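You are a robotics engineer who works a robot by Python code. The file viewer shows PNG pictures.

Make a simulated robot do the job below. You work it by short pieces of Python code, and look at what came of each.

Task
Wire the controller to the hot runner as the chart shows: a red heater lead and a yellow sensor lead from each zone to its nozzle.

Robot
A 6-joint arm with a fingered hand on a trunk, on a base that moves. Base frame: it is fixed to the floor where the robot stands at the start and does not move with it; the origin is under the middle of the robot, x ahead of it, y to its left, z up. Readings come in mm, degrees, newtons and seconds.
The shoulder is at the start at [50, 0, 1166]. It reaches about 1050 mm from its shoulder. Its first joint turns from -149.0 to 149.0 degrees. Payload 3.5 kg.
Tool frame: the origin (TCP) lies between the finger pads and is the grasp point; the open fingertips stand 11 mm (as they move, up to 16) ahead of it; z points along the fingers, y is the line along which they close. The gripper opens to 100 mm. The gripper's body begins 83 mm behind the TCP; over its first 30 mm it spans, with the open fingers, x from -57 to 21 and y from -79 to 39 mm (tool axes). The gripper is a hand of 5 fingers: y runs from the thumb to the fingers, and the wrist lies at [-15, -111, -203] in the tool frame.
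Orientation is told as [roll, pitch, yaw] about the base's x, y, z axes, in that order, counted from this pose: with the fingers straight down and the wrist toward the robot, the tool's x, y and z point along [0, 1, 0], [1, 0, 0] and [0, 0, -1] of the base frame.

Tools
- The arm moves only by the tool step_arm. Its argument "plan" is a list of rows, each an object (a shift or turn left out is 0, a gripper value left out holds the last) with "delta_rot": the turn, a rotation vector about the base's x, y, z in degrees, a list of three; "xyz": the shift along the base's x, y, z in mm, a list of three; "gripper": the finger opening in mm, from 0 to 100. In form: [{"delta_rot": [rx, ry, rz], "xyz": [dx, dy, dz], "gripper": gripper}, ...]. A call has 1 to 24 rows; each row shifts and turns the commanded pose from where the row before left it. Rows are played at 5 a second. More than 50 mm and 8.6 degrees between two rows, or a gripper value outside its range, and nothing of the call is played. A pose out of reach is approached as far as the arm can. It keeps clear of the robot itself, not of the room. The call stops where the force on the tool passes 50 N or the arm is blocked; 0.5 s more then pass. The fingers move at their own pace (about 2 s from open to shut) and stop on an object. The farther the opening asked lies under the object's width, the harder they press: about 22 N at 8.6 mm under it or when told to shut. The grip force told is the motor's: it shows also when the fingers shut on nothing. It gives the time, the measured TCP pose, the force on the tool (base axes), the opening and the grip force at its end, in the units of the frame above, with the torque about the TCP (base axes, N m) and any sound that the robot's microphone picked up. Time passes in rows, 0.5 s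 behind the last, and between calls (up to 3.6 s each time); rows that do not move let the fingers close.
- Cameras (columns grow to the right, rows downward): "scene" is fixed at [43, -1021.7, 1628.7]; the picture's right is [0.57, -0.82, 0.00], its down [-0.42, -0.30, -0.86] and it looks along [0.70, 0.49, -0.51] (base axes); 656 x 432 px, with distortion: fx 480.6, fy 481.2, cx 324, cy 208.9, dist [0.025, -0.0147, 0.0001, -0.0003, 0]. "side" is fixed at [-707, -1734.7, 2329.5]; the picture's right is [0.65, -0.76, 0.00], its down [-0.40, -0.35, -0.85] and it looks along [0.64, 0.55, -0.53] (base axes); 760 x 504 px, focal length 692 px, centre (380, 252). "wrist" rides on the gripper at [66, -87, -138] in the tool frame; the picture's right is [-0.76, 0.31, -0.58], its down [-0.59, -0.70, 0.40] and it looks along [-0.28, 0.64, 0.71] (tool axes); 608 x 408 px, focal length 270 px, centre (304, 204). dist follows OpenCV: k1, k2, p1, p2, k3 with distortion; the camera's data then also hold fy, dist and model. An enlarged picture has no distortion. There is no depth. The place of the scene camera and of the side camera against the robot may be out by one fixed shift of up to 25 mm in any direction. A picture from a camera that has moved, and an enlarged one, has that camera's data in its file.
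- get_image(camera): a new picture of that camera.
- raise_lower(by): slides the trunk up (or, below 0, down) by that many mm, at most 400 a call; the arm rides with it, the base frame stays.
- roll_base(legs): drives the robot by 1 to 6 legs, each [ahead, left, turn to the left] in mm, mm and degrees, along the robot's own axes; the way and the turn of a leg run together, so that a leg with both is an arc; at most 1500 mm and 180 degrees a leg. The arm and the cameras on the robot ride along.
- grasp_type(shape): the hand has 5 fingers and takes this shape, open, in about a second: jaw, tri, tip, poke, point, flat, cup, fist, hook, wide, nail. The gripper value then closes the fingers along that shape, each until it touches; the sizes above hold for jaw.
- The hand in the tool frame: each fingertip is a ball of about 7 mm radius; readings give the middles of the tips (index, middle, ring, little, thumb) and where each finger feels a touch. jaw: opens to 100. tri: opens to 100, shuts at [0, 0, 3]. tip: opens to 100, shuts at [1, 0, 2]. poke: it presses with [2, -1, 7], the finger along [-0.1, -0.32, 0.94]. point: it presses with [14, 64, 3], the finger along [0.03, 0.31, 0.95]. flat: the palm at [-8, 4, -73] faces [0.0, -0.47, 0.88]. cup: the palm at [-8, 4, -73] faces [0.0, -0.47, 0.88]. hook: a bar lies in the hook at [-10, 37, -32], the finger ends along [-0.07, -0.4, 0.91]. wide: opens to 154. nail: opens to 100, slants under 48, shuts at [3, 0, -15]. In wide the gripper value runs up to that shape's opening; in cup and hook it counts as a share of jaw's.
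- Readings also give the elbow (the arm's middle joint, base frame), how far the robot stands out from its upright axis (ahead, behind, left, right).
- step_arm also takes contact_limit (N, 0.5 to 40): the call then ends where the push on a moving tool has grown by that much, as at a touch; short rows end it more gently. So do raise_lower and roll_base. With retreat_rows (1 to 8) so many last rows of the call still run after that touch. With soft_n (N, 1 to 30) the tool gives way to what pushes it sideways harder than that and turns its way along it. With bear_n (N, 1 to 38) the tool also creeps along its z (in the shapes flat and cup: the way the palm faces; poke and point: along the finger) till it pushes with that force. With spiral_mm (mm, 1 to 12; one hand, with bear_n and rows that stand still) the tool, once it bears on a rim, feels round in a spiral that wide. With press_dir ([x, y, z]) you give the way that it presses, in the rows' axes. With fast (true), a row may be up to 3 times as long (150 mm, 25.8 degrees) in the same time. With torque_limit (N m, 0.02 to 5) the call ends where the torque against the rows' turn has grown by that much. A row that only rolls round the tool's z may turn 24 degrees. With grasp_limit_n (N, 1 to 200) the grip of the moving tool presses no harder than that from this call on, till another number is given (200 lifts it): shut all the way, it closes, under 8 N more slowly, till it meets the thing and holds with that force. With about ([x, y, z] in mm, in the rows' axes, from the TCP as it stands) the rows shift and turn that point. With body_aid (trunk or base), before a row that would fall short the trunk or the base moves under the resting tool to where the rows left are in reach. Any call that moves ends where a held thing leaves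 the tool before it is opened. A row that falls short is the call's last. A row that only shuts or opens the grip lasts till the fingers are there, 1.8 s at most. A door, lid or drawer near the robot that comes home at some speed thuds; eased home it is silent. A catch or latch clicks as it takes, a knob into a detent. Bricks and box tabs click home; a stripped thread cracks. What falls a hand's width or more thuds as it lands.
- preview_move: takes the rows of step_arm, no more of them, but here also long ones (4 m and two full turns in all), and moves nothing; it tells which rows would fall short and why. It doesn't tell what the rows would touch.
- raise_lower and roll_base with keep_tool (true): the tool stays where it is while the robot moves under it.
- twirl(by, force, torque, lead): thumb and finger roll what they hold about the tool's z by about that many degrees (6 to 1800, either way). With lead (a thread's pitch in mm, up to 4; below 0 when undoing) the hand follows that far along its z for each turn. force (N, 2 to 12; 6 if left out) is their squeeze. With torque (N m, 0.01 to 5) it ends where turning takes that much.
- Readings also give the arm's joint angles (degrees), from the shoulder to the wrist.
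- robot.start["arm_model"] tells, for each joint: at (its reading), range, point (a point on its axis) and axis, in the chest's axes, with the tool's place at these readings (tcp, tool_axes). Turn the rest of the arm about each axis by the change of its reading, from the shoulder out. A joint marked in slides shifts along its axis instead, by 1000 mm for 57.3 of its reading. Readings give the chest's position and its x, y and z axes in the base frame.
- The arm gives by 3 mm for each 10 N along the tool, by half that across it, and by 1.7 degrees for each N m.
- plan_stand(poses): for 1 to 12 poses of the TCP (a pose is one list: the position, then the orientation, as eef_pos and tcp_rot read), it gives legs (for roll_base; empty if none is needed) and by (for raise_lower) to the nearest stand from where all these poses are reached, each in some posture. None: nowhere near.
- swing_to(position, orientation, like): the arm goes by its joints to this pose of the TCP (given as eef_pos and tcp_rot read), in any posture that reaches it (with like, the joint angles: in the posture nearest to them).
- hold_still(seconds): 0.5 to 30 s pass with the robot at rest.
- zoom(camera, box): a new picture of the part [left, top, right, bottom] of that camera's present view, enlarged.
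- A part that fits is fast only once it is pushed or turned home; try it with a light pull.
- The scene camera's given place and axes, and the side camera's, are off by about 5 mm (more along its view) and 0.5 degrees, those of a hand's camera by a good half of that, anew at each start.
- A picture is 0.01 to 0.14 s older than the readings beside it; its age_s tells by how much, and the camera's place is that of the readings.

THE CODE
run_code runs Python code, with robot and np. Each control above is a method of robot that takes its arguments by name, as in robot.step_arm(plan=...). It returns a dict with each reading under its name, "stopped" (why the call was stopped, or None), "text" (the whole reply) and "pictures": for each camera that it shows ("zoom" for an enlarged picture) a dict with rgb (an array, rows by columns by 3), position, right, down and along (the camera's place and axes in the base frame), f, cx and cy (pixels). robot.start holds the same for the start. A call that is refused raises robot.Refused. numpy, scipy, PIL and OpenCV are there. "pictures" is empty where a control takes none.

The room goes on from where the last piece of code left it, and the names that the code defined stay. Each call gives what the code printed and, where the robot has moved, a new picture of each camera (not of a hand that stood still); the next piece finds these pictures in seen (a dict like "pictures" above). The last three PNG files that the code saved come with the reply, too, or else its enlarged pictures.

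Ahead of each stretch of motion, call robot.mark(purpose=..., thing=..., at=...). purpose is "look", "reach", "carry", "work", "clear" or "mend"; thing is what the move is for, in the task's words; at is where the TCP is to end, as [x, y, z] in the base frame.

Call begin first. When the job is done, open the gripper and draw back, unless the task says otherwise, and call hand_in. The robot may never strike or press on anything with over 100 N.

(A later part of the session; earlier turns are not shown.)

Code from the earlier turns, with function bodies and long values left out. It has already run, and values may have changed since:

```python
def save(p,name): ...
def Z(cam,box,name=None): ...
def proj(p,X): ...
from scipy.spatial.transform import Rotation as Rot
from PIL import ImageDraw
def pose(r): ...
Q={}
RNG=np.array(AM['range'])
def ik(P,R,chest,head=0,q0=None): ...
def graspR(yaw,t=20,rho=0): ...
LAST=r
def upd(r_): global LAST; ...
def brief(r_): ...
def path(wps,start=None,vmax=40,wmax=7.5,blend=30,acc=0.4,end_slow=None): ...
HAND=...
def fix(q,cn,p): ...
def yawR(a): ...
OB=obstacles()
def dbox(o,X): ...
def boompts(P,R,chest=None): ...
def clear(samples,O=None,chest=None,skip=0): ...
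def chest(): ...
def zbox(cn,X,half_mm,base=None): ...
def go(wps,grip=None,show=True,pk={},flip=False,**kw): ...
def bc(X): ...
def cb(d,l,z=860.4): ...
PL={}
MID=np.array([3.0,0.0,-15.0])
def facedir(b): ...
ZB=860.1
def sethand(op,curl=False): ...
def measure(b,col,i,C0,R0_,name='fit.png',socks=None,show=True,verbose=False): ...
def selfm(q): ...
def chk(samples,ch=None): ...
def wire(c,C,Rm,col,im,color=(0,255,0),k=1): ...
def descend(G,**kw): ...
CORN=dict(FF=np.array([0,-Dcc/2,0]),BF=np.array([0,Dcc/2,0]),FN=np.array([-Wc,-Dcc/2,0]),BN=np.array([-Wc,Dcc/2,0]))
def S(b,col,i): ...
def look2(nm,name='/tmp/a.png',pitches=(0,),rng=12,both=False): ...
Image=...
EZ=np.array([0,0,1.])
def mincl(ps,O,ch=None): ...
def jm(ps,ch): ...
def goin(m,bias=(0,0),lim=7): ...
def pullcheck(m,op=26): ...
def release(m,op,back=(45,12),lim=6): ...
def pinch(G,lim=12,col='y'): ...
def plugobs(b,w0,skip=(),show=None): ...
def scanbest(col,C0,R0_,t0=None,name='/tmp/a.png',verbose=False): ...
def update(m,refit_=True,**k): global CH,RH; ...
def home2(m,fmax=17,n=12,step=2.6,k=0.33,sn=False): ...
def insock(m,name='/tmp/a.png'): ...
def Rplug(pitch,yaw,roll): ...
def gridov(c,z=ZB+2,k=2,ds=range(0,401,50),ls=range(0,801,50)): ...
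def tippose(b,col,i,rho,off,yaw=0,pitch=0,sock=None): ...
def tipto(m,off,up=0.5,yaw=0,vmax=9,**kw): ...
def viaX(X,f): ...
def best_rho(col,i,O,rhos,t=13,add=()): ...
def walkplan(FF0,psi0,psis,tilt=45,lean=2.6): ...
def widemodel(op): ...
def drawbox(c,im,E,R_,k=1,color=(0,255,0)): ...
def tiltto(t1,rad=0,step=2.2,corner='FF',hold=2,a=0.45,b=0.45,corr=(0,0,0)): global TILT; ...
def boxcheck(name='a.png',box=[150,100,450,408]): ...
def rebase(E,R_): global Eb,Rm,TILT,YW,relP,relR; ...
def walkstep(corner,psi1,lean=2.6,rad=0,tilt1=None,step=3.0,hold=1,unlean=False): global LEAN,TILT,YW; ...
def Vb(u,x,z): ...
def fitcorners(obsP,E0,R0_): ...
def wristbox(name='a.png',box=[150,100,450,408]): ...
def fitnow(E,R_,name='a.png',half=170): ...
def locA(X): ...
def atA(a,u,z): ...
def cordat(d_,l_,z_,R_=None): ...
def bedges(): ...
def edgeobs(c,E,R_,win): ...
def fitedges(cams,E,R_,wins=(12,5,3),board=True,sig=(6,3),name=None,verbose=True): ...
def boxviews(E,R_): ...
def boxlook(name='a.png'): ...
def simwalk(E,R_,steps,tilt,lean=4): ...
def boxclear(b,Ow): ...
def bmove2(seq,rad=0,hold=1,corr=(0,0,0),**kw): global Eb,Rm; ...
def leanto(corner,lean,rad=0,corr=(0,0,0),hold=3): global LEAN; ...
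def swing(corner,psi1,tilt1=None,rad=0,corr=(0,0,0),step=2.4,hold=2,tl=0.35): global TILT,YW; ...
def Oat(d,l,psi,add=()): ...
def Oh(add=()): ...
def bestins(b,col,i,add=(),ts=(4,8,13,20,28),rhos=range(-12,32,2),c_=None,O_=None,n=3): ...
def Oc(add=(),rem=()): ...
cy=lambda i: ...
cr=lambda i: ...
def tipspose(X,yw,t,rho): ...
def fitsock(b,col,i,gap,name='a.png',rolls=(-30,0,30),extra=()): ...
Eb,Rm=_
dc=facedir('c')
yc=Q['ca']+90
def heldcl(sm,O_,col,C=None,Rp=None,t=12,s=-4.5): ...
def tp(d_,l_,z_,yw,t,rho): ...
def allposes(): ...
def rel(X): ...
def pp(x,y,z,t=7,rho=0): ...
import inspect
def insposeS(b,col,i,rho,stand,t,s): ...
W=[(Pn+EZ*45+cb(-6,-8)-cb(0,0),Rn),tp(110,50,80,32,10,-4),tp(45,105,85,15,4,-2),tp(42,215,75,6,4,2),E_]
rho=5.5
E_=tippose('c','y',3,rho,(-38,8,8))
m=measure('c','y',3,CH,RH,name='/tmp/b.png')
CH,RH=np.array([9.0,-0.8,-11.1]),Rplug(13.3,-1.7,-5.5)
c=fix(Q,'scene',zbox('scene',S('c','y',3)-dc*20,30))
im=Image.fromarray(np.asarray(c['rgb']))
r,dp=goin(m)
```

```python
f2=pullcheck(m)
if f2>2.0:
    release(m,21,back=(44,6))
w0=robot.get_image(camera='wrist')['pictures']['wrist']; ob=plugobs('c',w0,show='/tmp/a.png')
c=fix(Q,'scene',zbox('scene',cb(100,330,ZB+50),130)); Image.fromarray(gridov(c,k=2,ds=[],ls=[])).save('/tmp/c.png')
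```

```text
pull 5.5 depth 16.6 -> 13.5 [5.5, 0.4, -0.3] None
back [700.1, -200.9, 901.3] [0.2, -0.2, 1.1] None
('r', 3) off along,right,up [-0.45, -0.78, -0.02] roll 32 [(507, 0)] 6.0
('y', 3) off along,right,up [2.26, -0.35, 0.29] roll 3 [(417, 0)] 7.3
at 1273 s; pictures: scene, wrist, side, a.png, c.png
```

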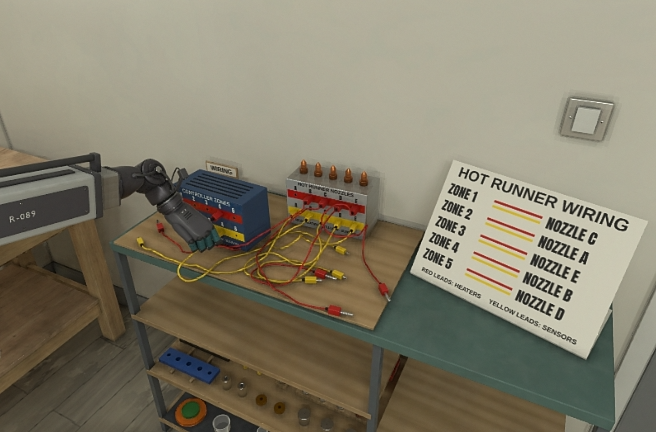

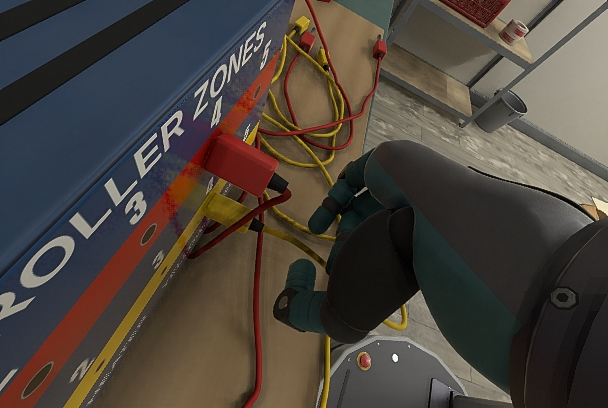

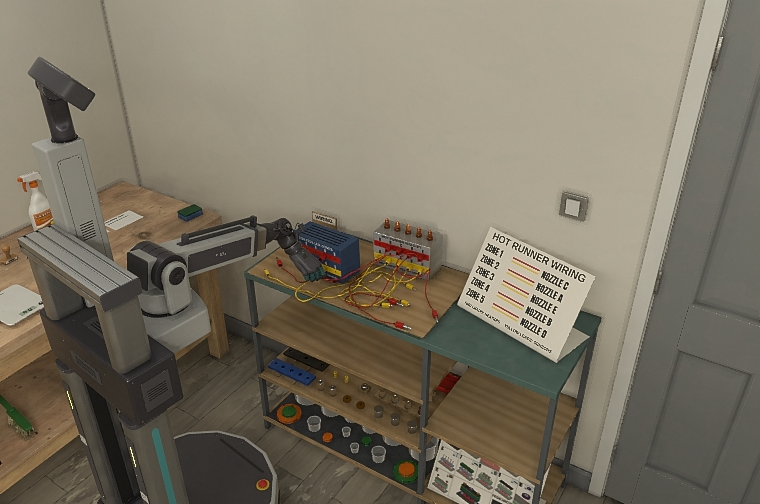

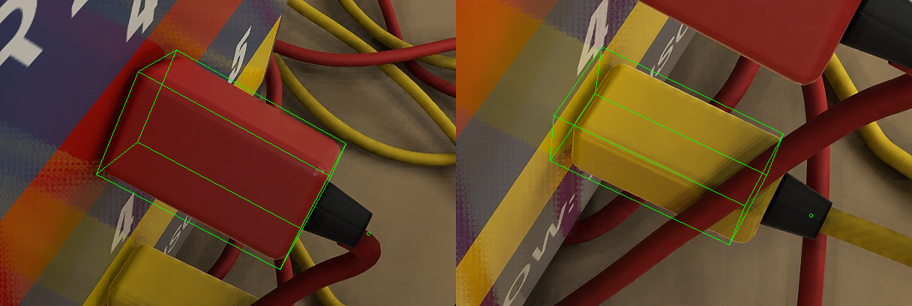

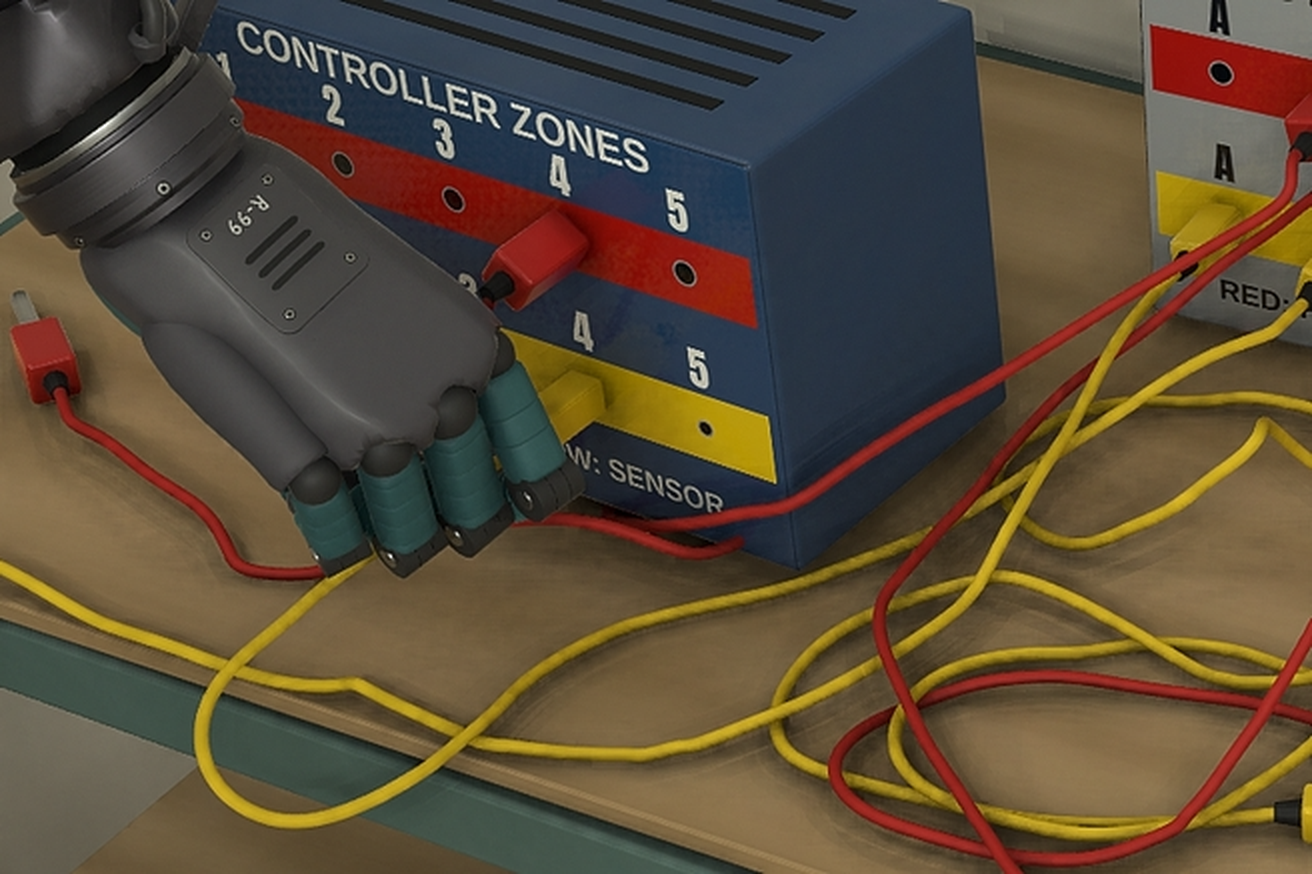

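```python
sethand(16,True)
O_=Oc(); OA={k:v for k,v in O_.items() if k in('c','h','nozzles','wall','board','hr1','hr1b','hy0','hy0b','hy1','hy1b')}
def handloc(n=8):
    pts=[];rs=[];ids=[]
    for k,(a_,b_,r_) in enumerate(HAND):
        for t in np.linspace(0,1,n): pts.append(np.array(a_)*(1-t)+np.array(b_)*t); rs.append(r_); ids.append(k)
    return np.array(pts),np.array(rs),np.array(ids)
HL,HR,HI=handloc()
E0=np.array([221.,340.]); BFc=np.array([219.,377.]); CHX=np.array([125.,-146,1214])
def evalx(x,t0=6,Cp=None,Ap=None,det=False,O=None):
    O=O or OA
    P_,R_=tp(*x); A=np.array([np.cos(np.radians(t0)),0,np.sin(np.radians(t0))]) if Ap is None else Ap; Cc=np.array([3,0,-14.5])+A*5 if Cp is None else Cp
    ss=np.array([-22,-18,-11,-4,4,11,18,26,34,41.]); rs=np.array([3.5,4.5,10,10,10,10,3.2,3.2,3.2,3.2])
    Xb,rb=boompts(P_,R_,CHX)
    X=np.vstack([P_+np.vstack([HL,Cc+ss[:,None]*A])@R_.T,Xb]); rr=np.r_[HR,rs,rb]
    out={k:(dbox(o,X)-rr) for k,o in O.items()}
    cl=min(v.min() for k,v in out.items() if k!='board'); cb_=out['board'].min()
    B=P_+R_@(Cc-23*A); b2=bc(B); h=np.linalg.norm(b2-E0) if b2[0]>219-(b2[1]-377)*0.054 else 37+np.linalg.norm(b2-BFc); L=np.hypot(h,B[2]-ZB-2)
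    q=ik(P_,R_,CHX,0); j=min(min(min(q[i]-RNG[i][0],RNG[i][1]-q[i]) for i in (0,1,4,5,6)),5*min(q[3]-0.5,18.7-q[3]),selfm(q))
    if det:
        k=min((v.min(),k,int(v.argmin())) for k,v in out.items() if k!='board'); return round(cl,1),k[1],(int(HI[k[2]]) if k[2]<len(HI) else 'p%d'%(k[2]-len(HI))),round(cb_,1),round(L),round(j)
    return cl,cb_,L,j
yh=Q['ha']+90; sa=bc(S('h','r',0)); print(yh,sa,S('h','r',0)[2]-ZB)
def goalx(out,t=6,rho=6,dz=0,dl=0):
    X=S('h','r',0)-facedir('h')*(out+29.5+14+5); b=bc(X); return np.array([b[0],b[1]+dl,X[2]-ZB+dz,yh,t,rho])
for out in (-29.5,-15,0,8,20,35): print(out,[ (rho,evalx(goalx(out,rho=rho),det=True)) for rho in (2,6,10)])
for x in [(312,255,8,5,6,3),(320,262,8,-10,6,3),(320,262,8,-25,6,3)]: print(evalx(np.array(x),det=True))
```

```text
11.658426939053896 [292.5 417.9] 99.21928617004778
-29.5 [(2, (np.float64(-31.4), 'h', 'p9', np.float64(89.3), 131, 26)), (6, (np.float64(-31.4), 'h', 'p9', np.float64(89.3), 131, 25)), (10, (np.float64(-31.4), 'h', 'p9', np.float64(89.3), 131, 24))]
-15 [(2, (np.float64(-16.9), 'h', 'p9', np.float64(89.3), 128, 30)), (6, (np.float64(-16.9), 'h', 'p9', np.float64(89.3), 128, 29)), (10, (np.float64(-16.9), 'h', 'p9', np.float64(89.3), 128, 28))]
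0 [(2, (np.float64(-1.9), 'h', 'p9', np.float64(89.3), 127, 34)), (6, (np.float64(-1.9), 'h', 'p9', np.float64(89.3), 127, 34)), (10, (np.float64(-1.9), 'h', 'p9', np.float64(89.3), 127, 32))]
8 [(2, (np.float64(-1.3), 'c', 2, np.float64(89.3), 127, 37)), (6, (np.float64(1.1), 'c', 2, np.float64(89.3), 127, 36)), (10, (np.float64(2.6), 'c', 1, np.float64(89.3), 127, 35))]
20 [(2, (np.float64(-3.7), 'c', 1, np.float64(89.3), 129, 40)), (6, (np.float64(-2.6), 'c', 1, np.float64(89.3), 129, 39)), (10, (np.float64(-1.4), 'c', 1, np.float64(89.3), 129, 38))]
35 [(2, (np.float64(-1.9), 'c', 1, np.float64(89.3), 133, 44)), (6, (np.float64(-0.9), 'c', 1, np.float64(89.3), 133, 43)), (10, (np.float64(0.3), 'c', 1, np.float64(89.3), 133, 42))]
(np.float64(14.7), 'c', 14, np.float64(-1.9), 113, 13)
(np.float64(17.5), 'c', 'p12', np.float64(-1.9), 117, 3)
(np.float64(13.6), 'wall', 16, np.float64(-1.9), 122, -5)
at 1273 s; pictures: none, as the robot has not moved
```

```python
OH={k:v for k,v in OA.items() if k!='board'}
res=[]
for s in (-5,-3,-1,1):
  for t in (-6,-3,0,3,6,10):
    bb=[]
    for rho in range(-4,26,2):
        ps=[insposeS('h','r',0,rho,st,t,s) for st in (34,29,20,10,0)]
        bb.append((mincl(ps,OH,CHX),rho))
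    res.append((max(bb,key=lambda x:x[0][0]),s,t))
for x in sorted(res,key=lambda x:-x[0][0][0])[:12]: print(x)
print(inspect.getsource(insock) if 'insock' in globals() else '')
```

```text
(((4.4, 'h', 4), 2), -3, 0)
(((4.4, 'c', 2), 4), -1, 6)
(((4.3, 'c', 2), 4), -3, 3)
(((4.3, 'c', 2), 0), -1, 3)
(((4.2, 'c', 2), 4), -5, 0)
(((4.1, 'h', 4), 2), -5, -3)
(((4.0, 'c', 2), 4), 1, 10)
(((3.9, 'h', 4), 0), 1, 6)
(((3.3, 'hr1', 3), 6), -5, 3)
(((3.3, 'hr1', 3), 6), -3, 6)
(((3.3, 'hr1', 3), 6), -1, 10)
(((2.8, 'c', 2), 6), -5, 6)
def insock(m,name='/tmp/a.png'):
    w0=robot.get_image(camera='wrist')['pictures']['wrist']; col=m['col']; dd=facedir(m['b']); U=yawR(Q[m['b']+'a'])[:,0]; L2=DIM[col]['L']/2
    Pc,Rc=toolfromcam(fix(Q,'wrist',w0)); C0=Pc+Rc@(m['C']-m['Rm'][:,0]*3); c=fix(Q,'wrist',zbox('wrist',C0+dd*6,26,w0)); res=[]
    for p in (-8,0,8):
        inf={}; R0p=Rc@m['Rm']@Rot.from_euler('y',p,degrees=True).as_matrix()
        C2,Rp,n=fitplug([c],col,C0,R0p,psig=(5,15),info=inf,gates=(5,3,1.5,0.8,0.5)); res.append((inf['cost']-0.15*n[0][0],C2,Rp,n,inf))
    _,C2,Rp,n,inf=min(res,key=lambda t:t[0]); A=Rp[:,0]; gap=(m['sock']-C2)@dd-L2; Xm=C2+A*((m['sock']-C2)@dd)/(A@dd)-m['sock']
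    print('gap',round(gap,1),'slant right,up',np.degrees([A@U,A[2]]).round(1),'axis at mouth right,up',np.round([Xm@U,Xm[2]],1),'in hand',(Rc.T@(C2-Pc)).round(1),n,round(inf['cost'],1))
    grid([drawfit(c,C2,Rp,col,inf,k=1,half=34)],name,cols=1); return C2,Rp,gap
at 1273 s; pictures: none, as the robot has not moved
```

```python
from scipy.optimize import minimize
t0=4; A0=np.array([np.cos(np.radians(t0)),0,np.sin(np.radians(t0))]); Cp0=np.array([3,0,-14.5])+A0*2.5
def score(x,Lmax=137):
    cl,cbd,L,j=evalx(x,Cp=Cp0,Ap=A0); return min(cl,14)-max(0,L-Lmax)*2-max(0,4-j)*1-max(0,3-cbd)
import time; T=time.time()
xg=goalx(6,t=t0,rho=3); xg[:2]+=np.array([np.cos(np.radians(yh-8.65)),-np.sin(np.radians(yh-8.65))])*2.5
print(xg,evalx(xg,Cp=Cp0,Ap=A0,det=True))
chain=[xg]; x=xg.copy()
for l_ in (420,410,400,390,380,370,360,345,330,310):
    best=None
    for init in (x,np.array([250,l_,120,-30,4,5]),np.array([245,l_,122,30,0,15])):
        f=lambda v:-score(np.array([v[0],l_,*v[1:]]))+0.002*np.sum(((np.array([v[0],l_,*v[1:]])-x)*[1,1,1,0.8,1.2,1.2])**2)
        v0=np.r_[init[0],init[2:]]
        s_=minimize(f,v0,method='Nelder-Mead',options=dict(maxfev=350,initial_simplex=np.vstack([v0,v0+np.eye(5)*8])))
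        if best is None or s_.fun<best.fun: best=s_
    x=np.array([best.x[0],l_,*best.x[1:]]); chain.append(x); print(x.round(0),evalx(x,Cp=Cp0,Ap=A0,det=True))
print(time.time()-T)
```

```text
[240.6 420.6  99.2  11.7   4.    3. ] (np.float64(2.7), 'c', 2, np.float64(89.3), 127, 33)
[234. 420. 103.  -8.  -7.   9.] (np.float64(14.0), 'h', 'p9', np.float64(90.3), 129, 16)
[234. 410. 103. -11. -11.  10.] (np.float64(14.0), 'c', 7, np.float64(89.1), 125, 12)
[233. 400. 110. -11. -16.  17.] (np.float64(14.0), 'c', 7, np.float64(92.4), 128, 9)
[238. 390. 120.   6. -22.  22.] (np.float64(10.1), 'c', 'p2', np.float64(99.1), 137, 7)
[252. 380. 123.  15. -14.  22.] (np.float64(14.0), 'c', 'p0', np.float64(107.8), 135, 13)
[255. 370. 126.  13. -11.  21.] (np.float64(14.0), 'h', 4, np.float64(111.8), 134, 15)
[255. 360. 131.  13. -12.  25.] (np.float64(13.5), 'c', 7, np.float64(116.8), 137, 13)
[255. 345. 127.  11. -28.  -5.] (np.float64(14.0), 'c', 'p0', np.float64(100.5), 137, 4)
[256. 330. 126.  11. -28.  -5.] (np.float64(14.0), 'c', 'p0', np.float64(100.1), 137, 4)
[257. 310. 123.  11. -28.  -5.] (np.float64(14.0), 'c', 'p0', np.float64(97.2), 137, 5)
38.300185203552246
at 1273 s; pictures: none, as the robot has not moved
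```

```python
from scipy.interpolate import CubicSpline
def spl(K,n=40):
    K=np.array(K,float); s=np.r_[0,np.cumsum(np.maximum(np.linalg.norm(np.diff(K,axis=0)*[1,1,1,1.2,1.5,1.5],axis=1),1))]
    return CubicSpline(s,K,bc_type='natural')(np.linspace(0,s[-1],n))
def pcost(K,n=30,Lmax=134,Cp=Cp0,Ap=A0):
    X=spl(K,n); c=0
    for i,x in enumerate(X):
        cl,cbd,L,j=evalx(x,Cp=Cp,Ap=Ap); want=min(12,3+(n-1-i)*3)
        c+=max(0,want-cl)**2+0.5*max(0,L-Lmax)**2+0.5*max(0,6-j)**2
    D2=np.diff(X,2,axis=0)*[1,1,1,1.2,1.5,1.5]
    return c+0.25*(D2**2).sum()+0.02*(np.linalg.norm(np.diff(X,axis=0)*[1,1,1,1.2,1.5,1.5],axis=1).sum())
xs=np.array([314,258,20,8,4,3.]); xe=xg+np.array([-2,4,1,0,0,0])
K0=np.array([[295,295,75,8,-4,10],[262,345,120,10,-12,20],[248,385,121,8,-16,22],[233,410,106,-3,-9,12]],float)
T=time.time()
s_=minimize(lambda v:pcost(np.vstack([xs,v.reshape(-1,6),xe])),K0.ravel(),method='L-BFGS-B',options=dict(maxiter=28,eps=0.15))
KA=np.vstack([xs,s_.x.reshape(-1,6),xe]); print(time.time()-T,s_.fun); print(KA.round(0))
for x in spl(KA,22): print(x.round(0),[v if isinstance(v,(str,int)) else float(v) for v in evalx(x,Cp=Cp0,Ap=A0,det=True)])
```

```text
85.3310215473175 66.44802474400775
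[[314. 258.  20.   8.   4.   3.]
 [304. 289.  81.  22.  -9.  -1.]
 [262. 352. 125.   7. -22.  -7.]
 [242. 387. 116.  12. -28.   9.]
 [230. 413. 106. -12. -15.  16.]
 [239. 425. 100.  12.   4.   3.]]
[314. 258.  20.   8.   4.   3.] [19.7, 'c', 14, 10.1, 111, 13]
[313. 263.  33.  13.   1.   3.] [24.5, 'c', 14, 22.1, 109, 14]
[312. 269.  45.  17.  -2.   2.] [28.9, 'c', 13, 33.9, 108, 14]
[310. 275.  57.  20.  -4.   2.] [32.6, 'c', 13, 45.6, 110, 14]
[308. 281.  69.  22.  -7.   0.] [34.8, 'c', 10, 57.0, 112, 14]
[304. 289.  81.  22.  -9.  -1.] [32.4, 'c', 10, 68.0, 115, 14]
[299. 297.  92.  20. -11.  -3.] [27.6, 'c', 10, 77.5, 118, 13]
[293. 307. 102.  16. -13.  -6.] [21.2, 'c', 10, 86.2, 122, 12]
[286. 317. 110.  12. -14.  -8.] [14.7, 'c', 10, 93.6, 126, 9]
[278. 327. 117.   9. -16.  -9.] [11.7, 'c', 10, 99.3, 129, 7]
[271. 338. 122.   7. -19. -10.] [12.2, 'c', 10, 102.7, 132, 6]
[263. 349. 125.   6. -21.  -8.] [11.4, 'h', 4, 103.2, 134, 6]
[257. 360. 124.   9. -24.  -5.] [12.0, 'h', 4, 100.7, 134, 6]
[251. 371. 122.  13. -27.   1.] [11.5, 'c', 'p0', 96.3, 135, 7]
[245. 381. 118.  14. -28.   6.] [10.1, 'c', 'p0', 91.8, 134, 6]
[240. 391. 114.  10. -27.  11.] [9.9, 'h', 'p9', 88.9, 134, 5]
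[235. 400. 111.   1. -24.  15.] [11.1, 'c', 1, 88.0, 133, 5]
[231. 408. 108.  -7. -19.  16.] [12.4, 'c', 1, 88.7, 131, 7]
[230. 414. 106. -12. -14.  16.] [13.2, 'c', 1, 90.1, 130, 11]
[231. 418. 104.  -9.  -8.  13.] [12.4, 'c', 1, 91.2, 129, 17]
[234. 422. 102.   0.  -2.   8.] [8.6, 'c', 2, 90.7, 129, 24]
[239. 425. 100.  12.   4.   3.] [4.4, 'c', 2, 90.3, 130, 34]
at 1273 s; pictures: none, as the robot has not moved
```

```python
C4,y4_=PL['Lr4']; O_=Oc(); O3={k:v for k,v in O_.items() if k!='board'}
sethand(24)
for t,rho in ((-32,8),(-30,10),(-28,12),(-25,14)):
    G=tipspose(C4+EZ*2.6-yawR(y4_)[:,0]*1,y4_,t,rho); ps=[(G[0]+EZ*z,G[1]) for z in (0,20,40,70,110,150)]
    print(t,rho,[mincl([p],O3,CHX) for p in ps],mincl([G],{'b':OB['board']},CHX)[0],jm(ps,CHX))
sethand(16,True)
for d_,l_,yw_ in ((312,256,8),(308,250,5),(316,256,15)):
  for t in (-30,-22,-15,4):
    p=tp(d_,l_,10,yw_,t,6); print(d_,l_,yw_,t,mincl([p],O3,CHX),jm([p],CHX),ik(*p,CHX).round(1))
print(OB['sign'], bc(OB['sign'][0]))
```

```text
-32 8 [(6.1, 'c', 14), (7.4, 'c', 1), (7.3, 'c', 1), (7.3, 'c', 1), (7.2, 'c', 1), (30.0, 'c', 1)] 1.2 16
-30 10 [(6.4, 'c', 14), (7.7, 'c', 1), (7.6, 'c', 1), (7.6, 'c', 1), (7.5, 'c', 1), (31.5, 'c', 1)] 0.6 16
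-28 12 [(7.8, 'c', 14), (8.0, 'c', 1), (7.9, 'c', 1), (7.9, 'c', 1), (7.8, 'c', 1), (33.1, 'c', 1)] -0.1 16
-25 14 [(8.3, 'c', 1), (8.2, 'c', 1), (8.2, 'c', 1), (8.1, 'c', 1), (8.0, 'c', 1), (34.1, 'c', 0)] -0.7 17
312 256 8 -30 (-13.5, 'wall', 16) -16 [  -8.2   79.3    0.    22.3  -33.  -104.8   77.3]
312 256 8 -22 (-0.6, 'wall', 16) -9 [ -8.1  79.6   0.   20.8 -31.9 -98.7  82.2]
312 256 8 -15 (12.4, 'wall', 16) -2 [ -8.1  79.7   0.   19.5 -31.3 -93.2  86.4]
312 256 8 4 (17.1, 'c', 14) 15 [ -8.1  78.9   0.   16.  -32.  -77.4  98.4]
308 250 5 -30 (-13.6, 'wall', 16) -16 [  -8.3   79.3    0.    22.4  -31.7 -106.4   80. ]
308 250 5 -22 (-0.7, 'wall', 16) -9 [  -8.3   79.6    0.    20.9  -30.8 -100.4   84.9]
308 250 5 -15 (12.4, 'wall', 16) -2 [ -8.4  79.7   0.   19.5 -30.5 -94.9  89.2]
308 250 5 4 (15.0, 'c', 13) 14 [ -8.7  78.9   0.   16.  -31.9 -79.2 101.4]
316 256 15 -30 (-6.5, 'wall', 16) -14 [  -8.8   79.2    0.    21.9  -35.4 -101.2   72. ]
316 256 15 -22 (6.0, 'wall', 16) -7 [ -8.6  79.5   0.   20.4 -33.7 -95.1  76.7]
316 256 15 -15 (18.8, 'wall', 16) 0 [ -8.3  79.6   0.   19.1 -32.7 -89.6  80.8]
316 256 15 4 (14.6, 'c', 14) 16 [ -7.8  78.8   0.   15.6 -31.8 -73.5  92.1]
(array([1039.3,   76.6,  892. ]), array([[ 1. , -0.2,  0. ],
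       [ 0.2,  1. ,  0. ],
       [ 0. ,  0. ,  1. ]]), array([ 5., 58., 32.])) [425.  66.]
at 1273 s; pictures: none, as the robot has not moved
```

```python
sethand(24); O_=Oc()
G=tipspose(C4+EZ*3.0-yawR(y4_)[:,0]*0.5,y4_,-25,14); Hov=(G[0]+EZ*34,G[1])
Top=(G[0]+EZ*185-np.array([45.,0,0]),graspR(y4_-4,-22,12))
W=[tp(40,288,110,yc,10,5),tp(55,268,185,12,4,5),Top]
sm=path(W,vmax=45,blend=30); cl=clear(sm,O_); print(len(sm),chk(sm),cl)
assert min(v[0] for v in cl.values())>8
robot.mark(purpose='reach',thing='short red heater lead behind the controller',at=[float(x) for x in G[0]])
r=go(W,grip=24,pk=dict(vmax=45,blend=30))
r=upd(robot.roll_base(legs=[[45,0,0]])); print(chest(),r['eef_pos'],r['stopped'])
CHX=chest()[0]
sm=path([Hov],vmax=40); cl=clear(sm,O_); print(chk(sm),cl)
p=Z('wrist',[150,60,420,240]); save(p,'/tmp/b.png')
```

```text
12 [] {'c': (34.7, 5, 3), 'cy3b': (34.6, 0, 3), 'cr3': (39.2, 1, 3), 'cr3b': (31.3, 1, 3)}
stopped: None | t: 1276.9 | eef_pos: [865.8, -88.0, 1045.4] | tcp_rot: [-22.2, 12.1, -37.0] | force: [0.4, -0.1, 0.1] | moment: [0.01, 0.01, 0.03] | grip_width: 22.6 | grasp_force: 0.0 | fingertips: [[2.4, 19.4, -13.5], [-8.5, -12.2, -31.6], [-24.3, -17.2, -39.7], [-33.5, -16.5, -48.5], [2.3, -19.7, -14.9]] | joint angles: [-11.2, 93.4, 0.0, 14.3, -31.6, -89.4, 38.2] | joints allow a turn about the tool's z of: [50.0, -90.0]
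(array([ 130.4, -143.6, 1213.4]), np.float64(0.4927315565767712)) [910.8, -86.5, 1045.3] None
[] {'c': (8.5, 5, 1), 'board': (33.7, 5, 3)}
at 1278 s; pictures: scene, wrist, side, b.png
```

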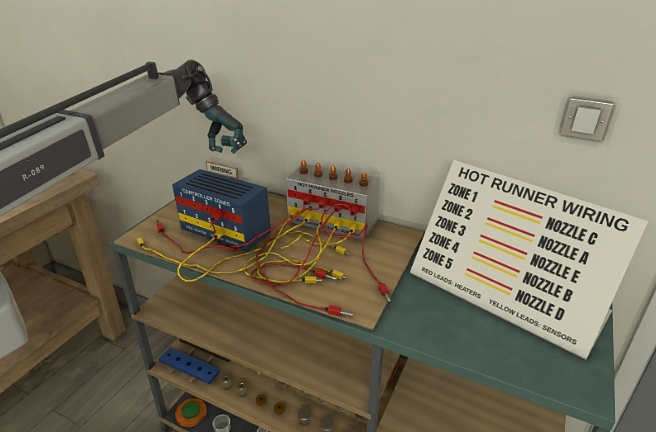

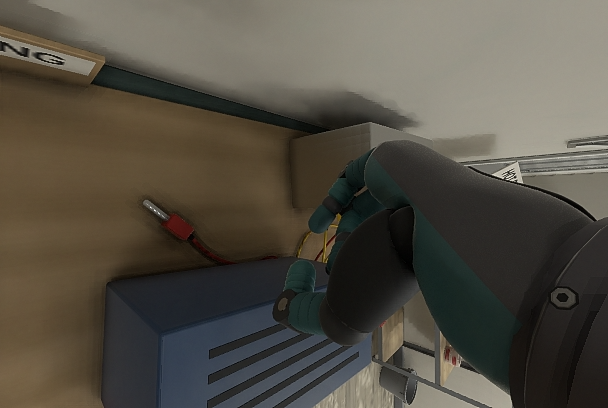

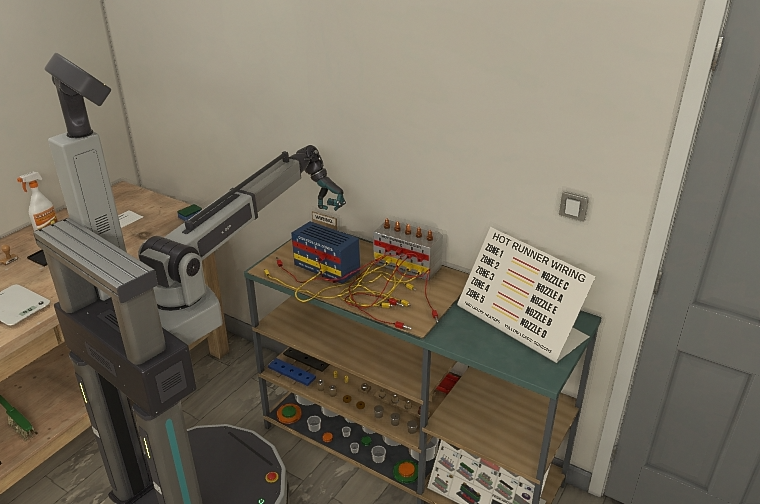

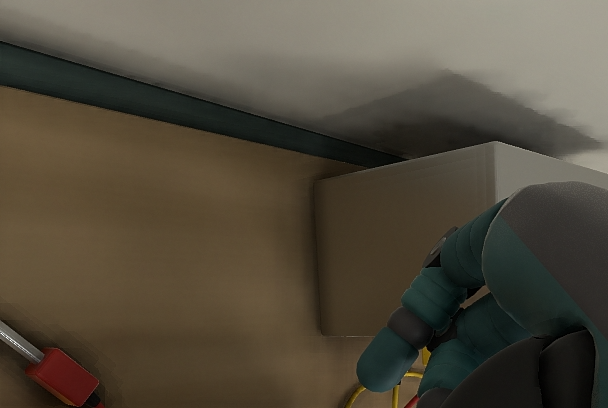

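```python
c=fix(Q,'wrist',Z('wrist',[80,150,380,350]))
k=2; im=Image.fromarray(gridov(c,k=k,ds=range(200,401,25),ls=range(100,451,25))); dr=ImageDraw.Draw(im)
def drawobb(c,o,dr,k,colr):
    cc,A,h=o; V=np.array([cc+A@(h*np.array([a,b,e])) for a in(-1,1) for b in(-1,1) for e in(-1,1)])
    for i in range(8):
        for j in range(i):
            if bin(i^j).count('1')==1:
                Pp=np.linspace(V[i],V[j],20); Pp=Pp[(Pp-c['position'])@c['along']>15]
                if len(Pp)>1: dr.line([tuple(p) for p in proj(c,Pp)*k],fill=colr)
drawobb(c,OB['c'],dr,k,(0,255,0)); drawobb(c,OB['h'],dr,k,(255,0,255)); im.save('/tmp/a.png')
```

```text
at 1278 s; pictures: a.png
```

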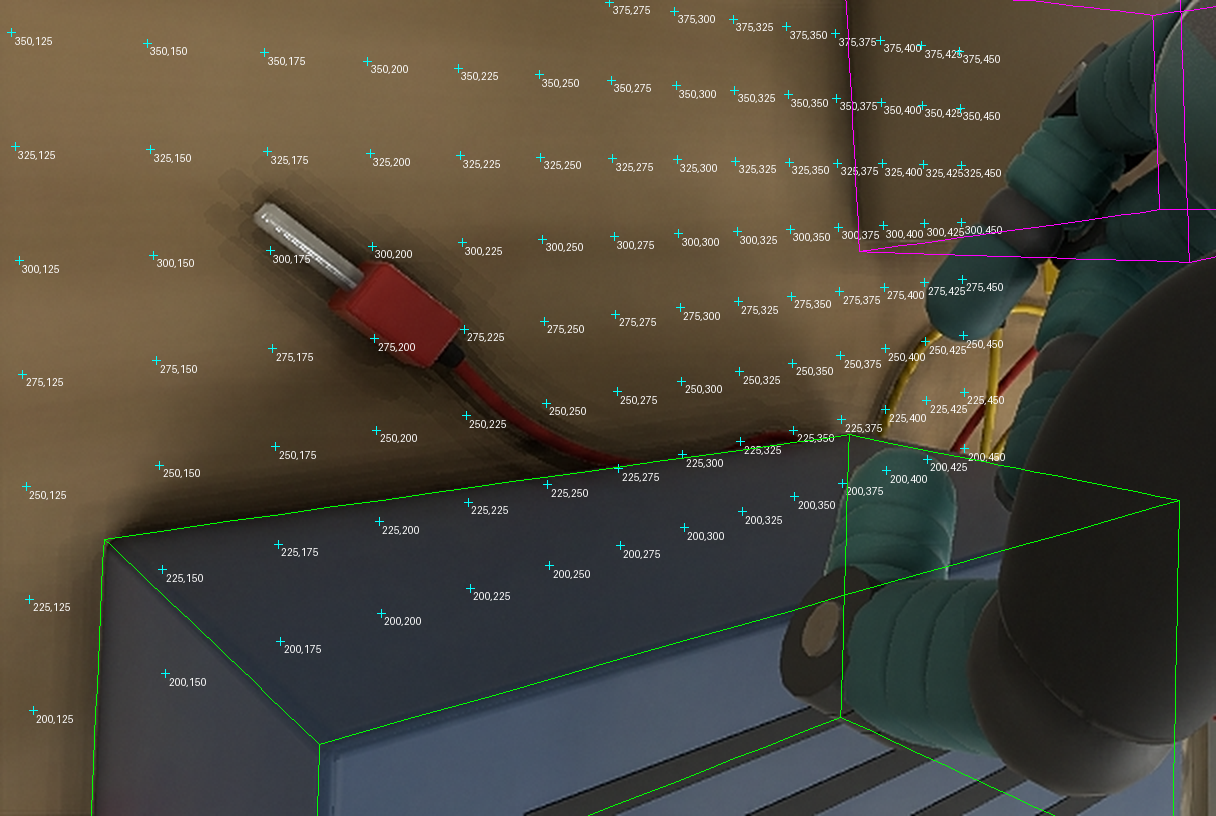

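```python
c=fix(Q,'wrist',Z('wrist',[205,228,307,296]))
a=np.asarray(c['rgb']).astype(float); a=np.clip((a/255)**0.6*255*1.25,0,255).astype(np.uint8); c2=dict(c); c2['rgb']=a
Image.fromarray(gridov(c2,k=2,ds=[240],ls=range(240,400,20))).save('/tmp/a.png')
# average several frames for less grain
acc=np.mean([np.asarray(Z('wrist',[232,238,300,283])['rgb']).astype(float) for _ in range(4)],0)
a=np.clip((acc/255)**0.6*255*1.5,0,255).astype(np.uint8); Image.fromarray(a).resize((1216,816),Image.LANCZOS).save('/tmp/b.png')
print(Eb, Rm, Rot.from_matrix(Rm).as_euler('xyz',degrees=True))
for k_,v in CORN.items(): print(k_,v)
```

```text
[ 828.  -266.9  863.9] [[ 0.1  1.   0. ]
 [-1.   0.1  0. ]
 [ 0.  -0.   1. ]] [ -0.1  -1.4 -85. ]
FF [  0.  -54.5   0. ]
BF [ 0.  54.5  0. ]
FN [-238.2  -54.5    0. ]
BN [-238.2   54.5    0. ]
at 1278 s; pictures: a.png, b.png
```

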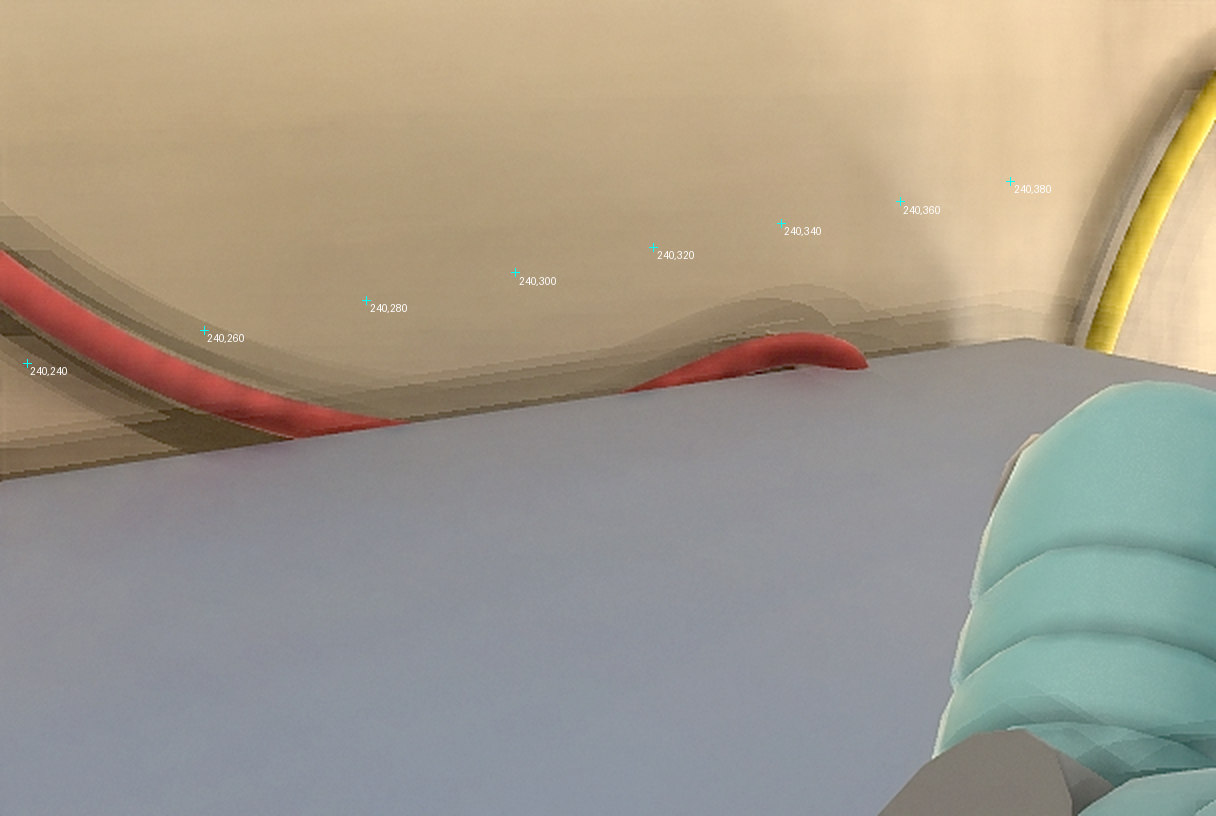

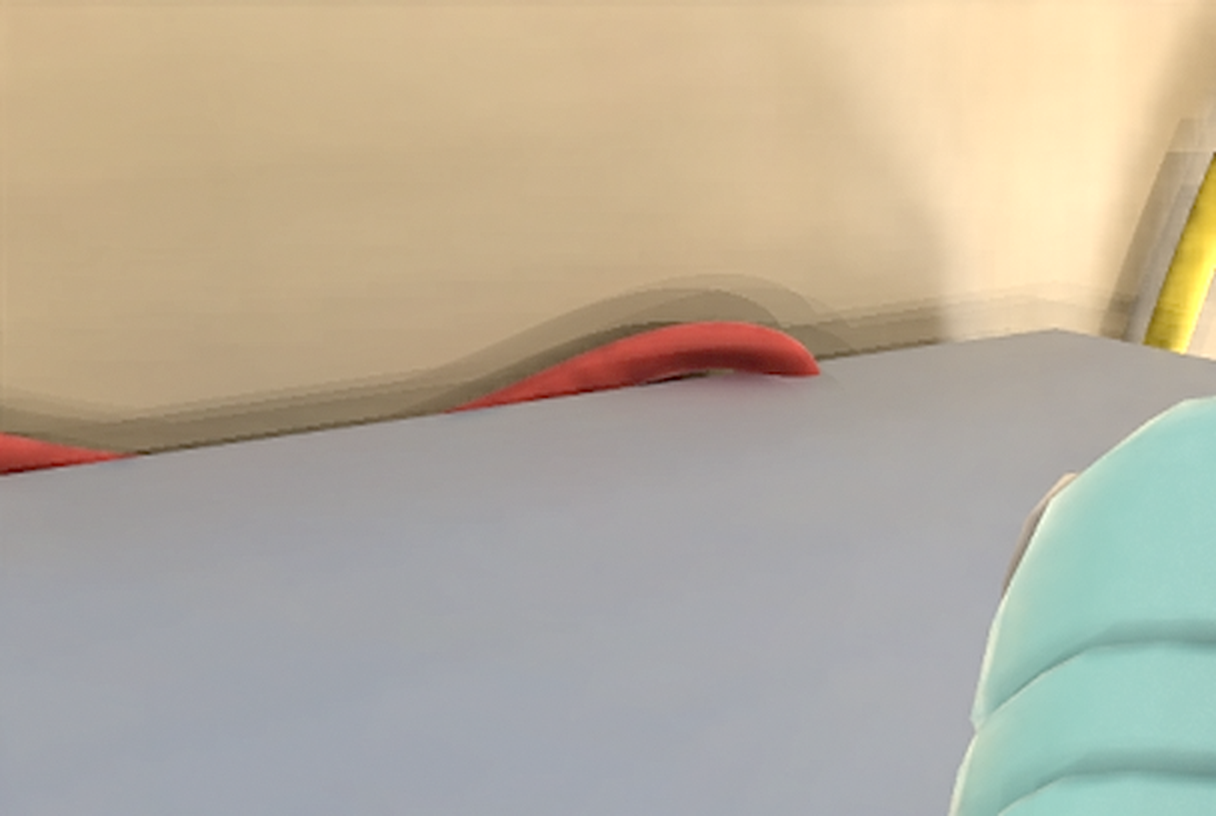

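```python
C2,y2,Rp=look2('Lr4',name='/tmp/b.png'); PL['Lr4']=(C2,y2)
G=tipspose(C2+EZ*3.0-yawR(y2)[:,0]*0.5,y2,-25,14); Hov=(G[0]+EZ*30,G[1])
sm=path([Hov],vmax=36); cl=clear(sm,O_); print(chk(sm),cl); assert cl['c'][0]>5
r=go([Hov],pk=dict(vmax=36,end_slow=0.25))
C2,y2,Rp=look2('Lr4'); PL['Lr4']=(C2,y2)
```

```text
Lr4 was [917.2 -80.4] 57.3 now [918.2 -80.9 868.2] pitch,yaw,roll [ 0.1 57.   1.1] [(421, 37)] 84.1
[] {'c': (9.6, 5, 1), 'board': (29.8, 5, 3)}
stopped: None | t: 1279.9 | eef_pos: [911.4, -88.4, 891.0] | tcp_rot: [-25.0, 13.8, -33.0] | force: [0.7, -1.1, -0.4] | moment: [0.01, -0.01, -0.02] | grip_width: 22.6 | grasp_force: 0.1 | fingertips: [[2.4, 19.4, -13.5], [-8.5, -12.2, -31.6], [-24.3, -17.2, -39.7], [-33.5, -16.5, -48.5], [2.3, -19.7, -14.9]] | joint angles: [-11.3, 81.3, 0.0, 15.0, -32.6, -79.5, 39.3] | joints allow a turn about the tool's z of: [40.0, -90.0]
Lr4 was [918.2 -80.9] 57.0 now [917.6 -79.6 867.9] pitch,yaw,roll [ 0.3 57.2 -0.1] [(471, 34)] 28.7
at 1280 s; pictures: scene, wrist, side, b.png, a.png
```

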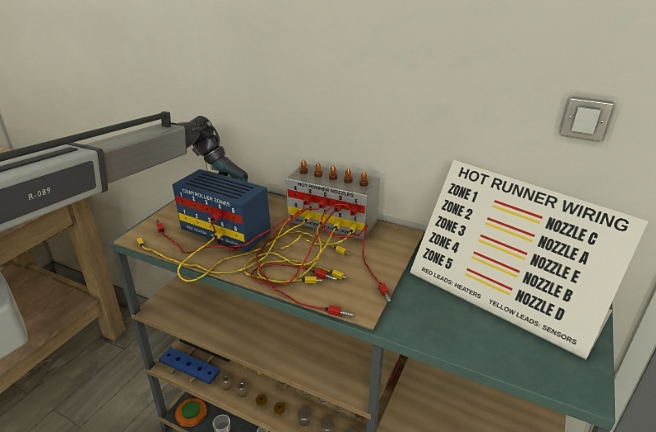

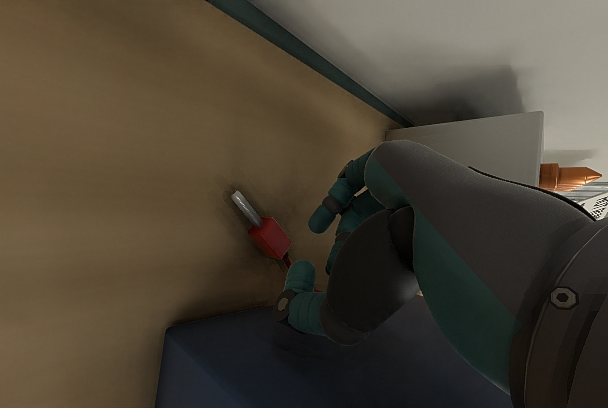

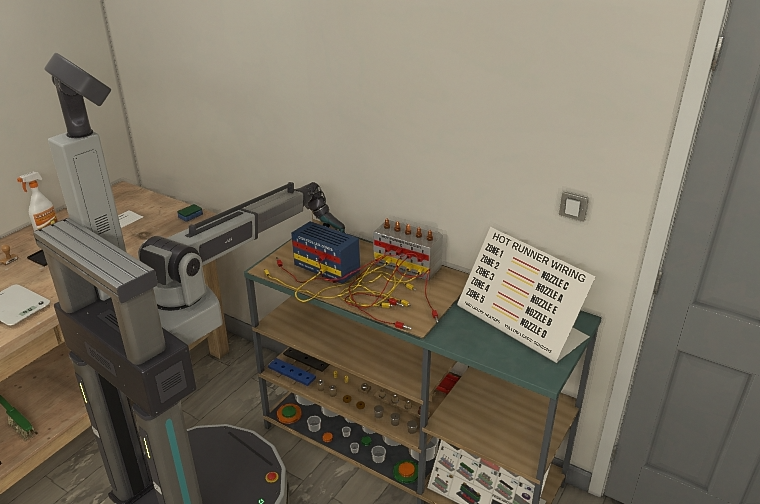

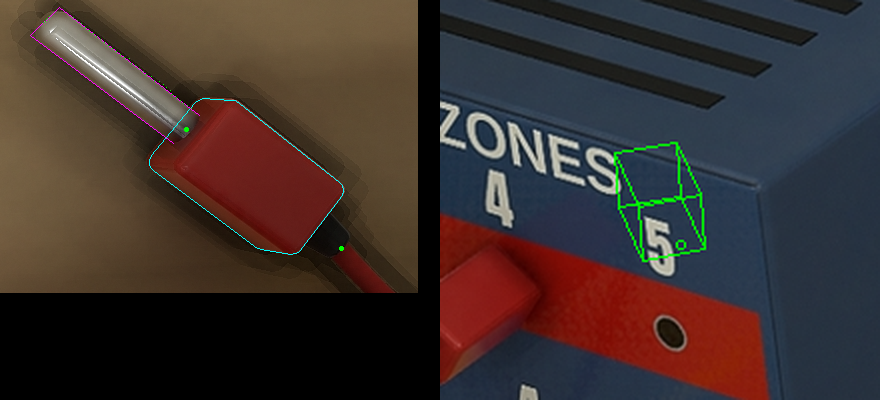

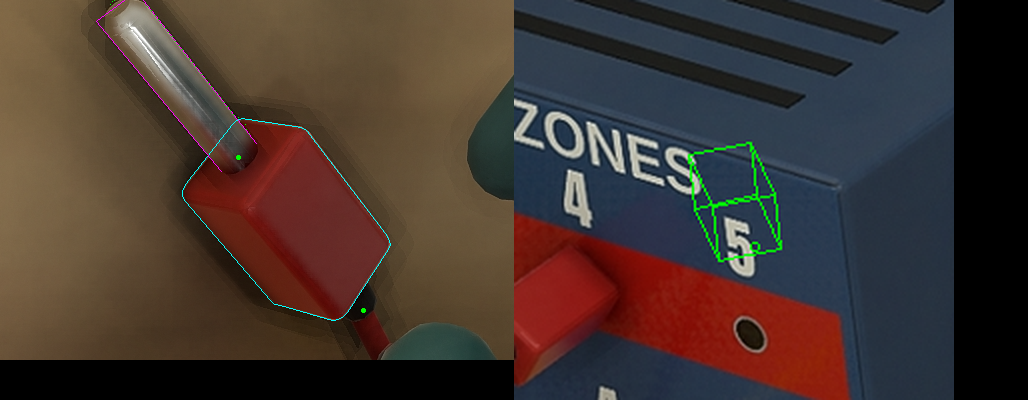

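```python
G=tipspose(C2+EZ*3.2-yawR(y2)[:,0]*1.0,y2,-25,13)
print(mincl([G],O3))
r=descend(G,contact_limit=5)
if not r['stopped'] and np.linalg.norm(r['force'])<4:
    ok=pinch(G,22,'r'); print(ok)
brief(LAST)
c=fix(Q,'wrist',zbox('wrist',C2,40)); save(c,'/tmp/a.png')
```

```text
(7.1, 'c', 14)
down [908.8, -85.4, 860.9] [0.6, 0.4, 1.1] [[5.6, 18.4, -5.3], None, None, None, None] None
err [0.1 0.9 1.1]
closed 9.0 [-0.7, -0.9, 0.4] [[2.7, 8.1, -14.3], None, None, None, [2.0, -7.6, -15.2]] [3.8, 11.3, -15.2] [1.7, -13.7, -14.6]
True
stopped: None | t: 1283.8 | eef_pos: [909.3, -84.7, 860.5] | tcp_rot: [-25.3, 13.2, -33.0] | force: [-0.7, -0.9, 0.4] | mean force: [-0.26, -0.26, 0.41] | moment: [0.02, 0.01, -0.01] | grip_width: 9.0 | grasp_force: 21.5 | fingertips: [[3.8, 11.3, -15.2], [-8.2, -16.5, -47.0], [-22.4, -19.9, -52.7], [-31.9, -17.2, -60.7], [1.7, -13.7, -14.6]] | touch: [[2.7, 8.1, -14.3], None, None, None, [2.0, -7.6, -15.2]] | joint angles: [-11.7, 78.9, 0.0, 15.2, -33.3, -77.6, 41.1] | joints allow a turn about the tool's z of: [40.0, -90.0]
at 1284 s; pictures: scene, wrist, side, a.png
```

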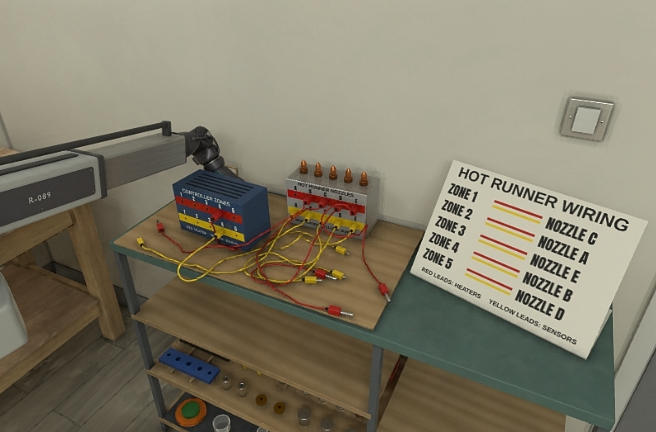

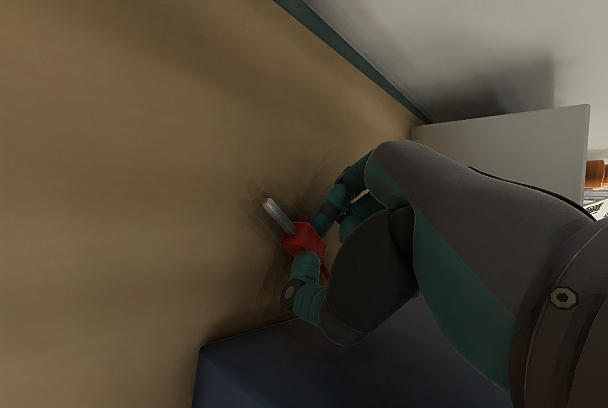

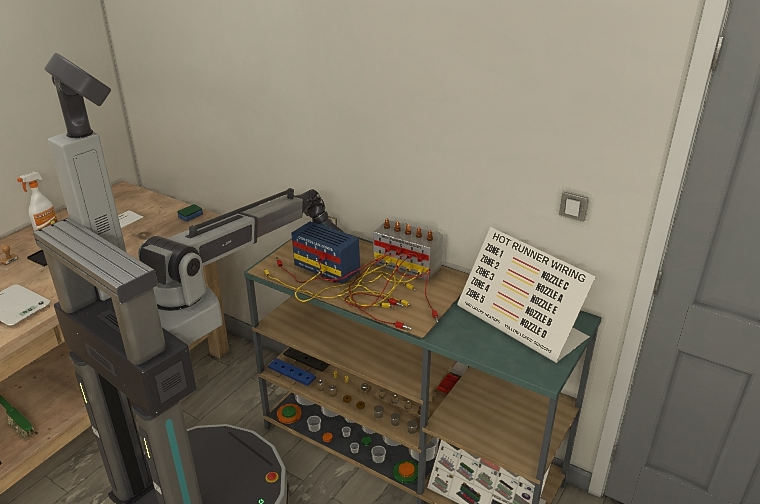

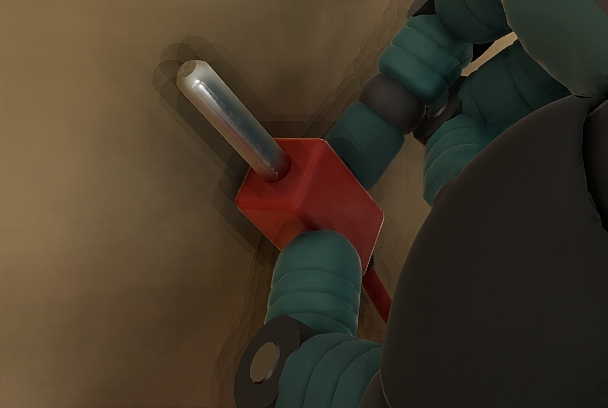

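```python
sethand(16,True)
W=[tp(292,222,15,48,-25,11),tp(308,243,15,36,-23,7),tp(333,234,15,38,-20,6)]
sm=path(W,vmax=12,wmax=3,blend=10); cl=clear(sm,O_); print(len(sm),chk(sm),cl,jm(sm,CHX))
assert not chk(sm) and cl['c'][0]>5 and cl.get('wall',(40,))[0]>8
robot.mark(purpose='mend',thing='short red lead: peel its cord from under the controller edge',at=[float(x) for x in W[-1][0]])
r=go(W,pk=dict(vmax=12,wmax=3,blend=10),contact_limit=10)
Pn,Rn=pose(LAST); print(bc(Pn+Rn@MID))
c=fix(Q,'wrist',Z('wrist',[180,170,420,400])); a=np.asarray(c['rgb']).astype(float); Image.fromarray(np.clip((a/255)**0.6*255*1.25,0,255).astype(np.uint8)).save('/tmp/a.png')
```

```text
12 [] {'c': (9.7, 0, 14), 'board': (2.1, 0, 3), 'wall': (36.6, 11, 16)} 3
stopped: stopped in row 11: the force on the tool changed by as much as was asked; the commanded pose now lies on the row's line, as far along as the tool got | t: 1287.1 | eef_pos: [950.8, -115.8, 862.9] | tcp_rot: [-21.4, 6.8, -53.2] | force: [-3.7, -2.0, -0.6] | moment: [0.01, -0.05, -0.05] | grip_width: 8.2 | grasp_force: 21.9 | fingertips: [[3.5, 12.1, -14.4], [-8.4, -16.8, -49.3], [-23.0, -18.3, -55.5], [-31.9, -17.1, -63.5], [1.7, -13.7, -14.6]] | touch: [[2.6, 7.4, -14.1], None, None, None, [2.2, -7.9, -13.9]] | joint angles: [-9.4, 79.3, 0.0, 17.8, -36.3, -83.1, 60.5] | joints allow a turn about the tool's z of: [10.0, -110.0] | stopped in row 11: the force on the tool changed by as much as was asked; the commanded pose now lies on the row's line, as far along as the tool got
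[316.6 240.3]
at 1287 s; pictures: scene, wrist, side, a.png
```

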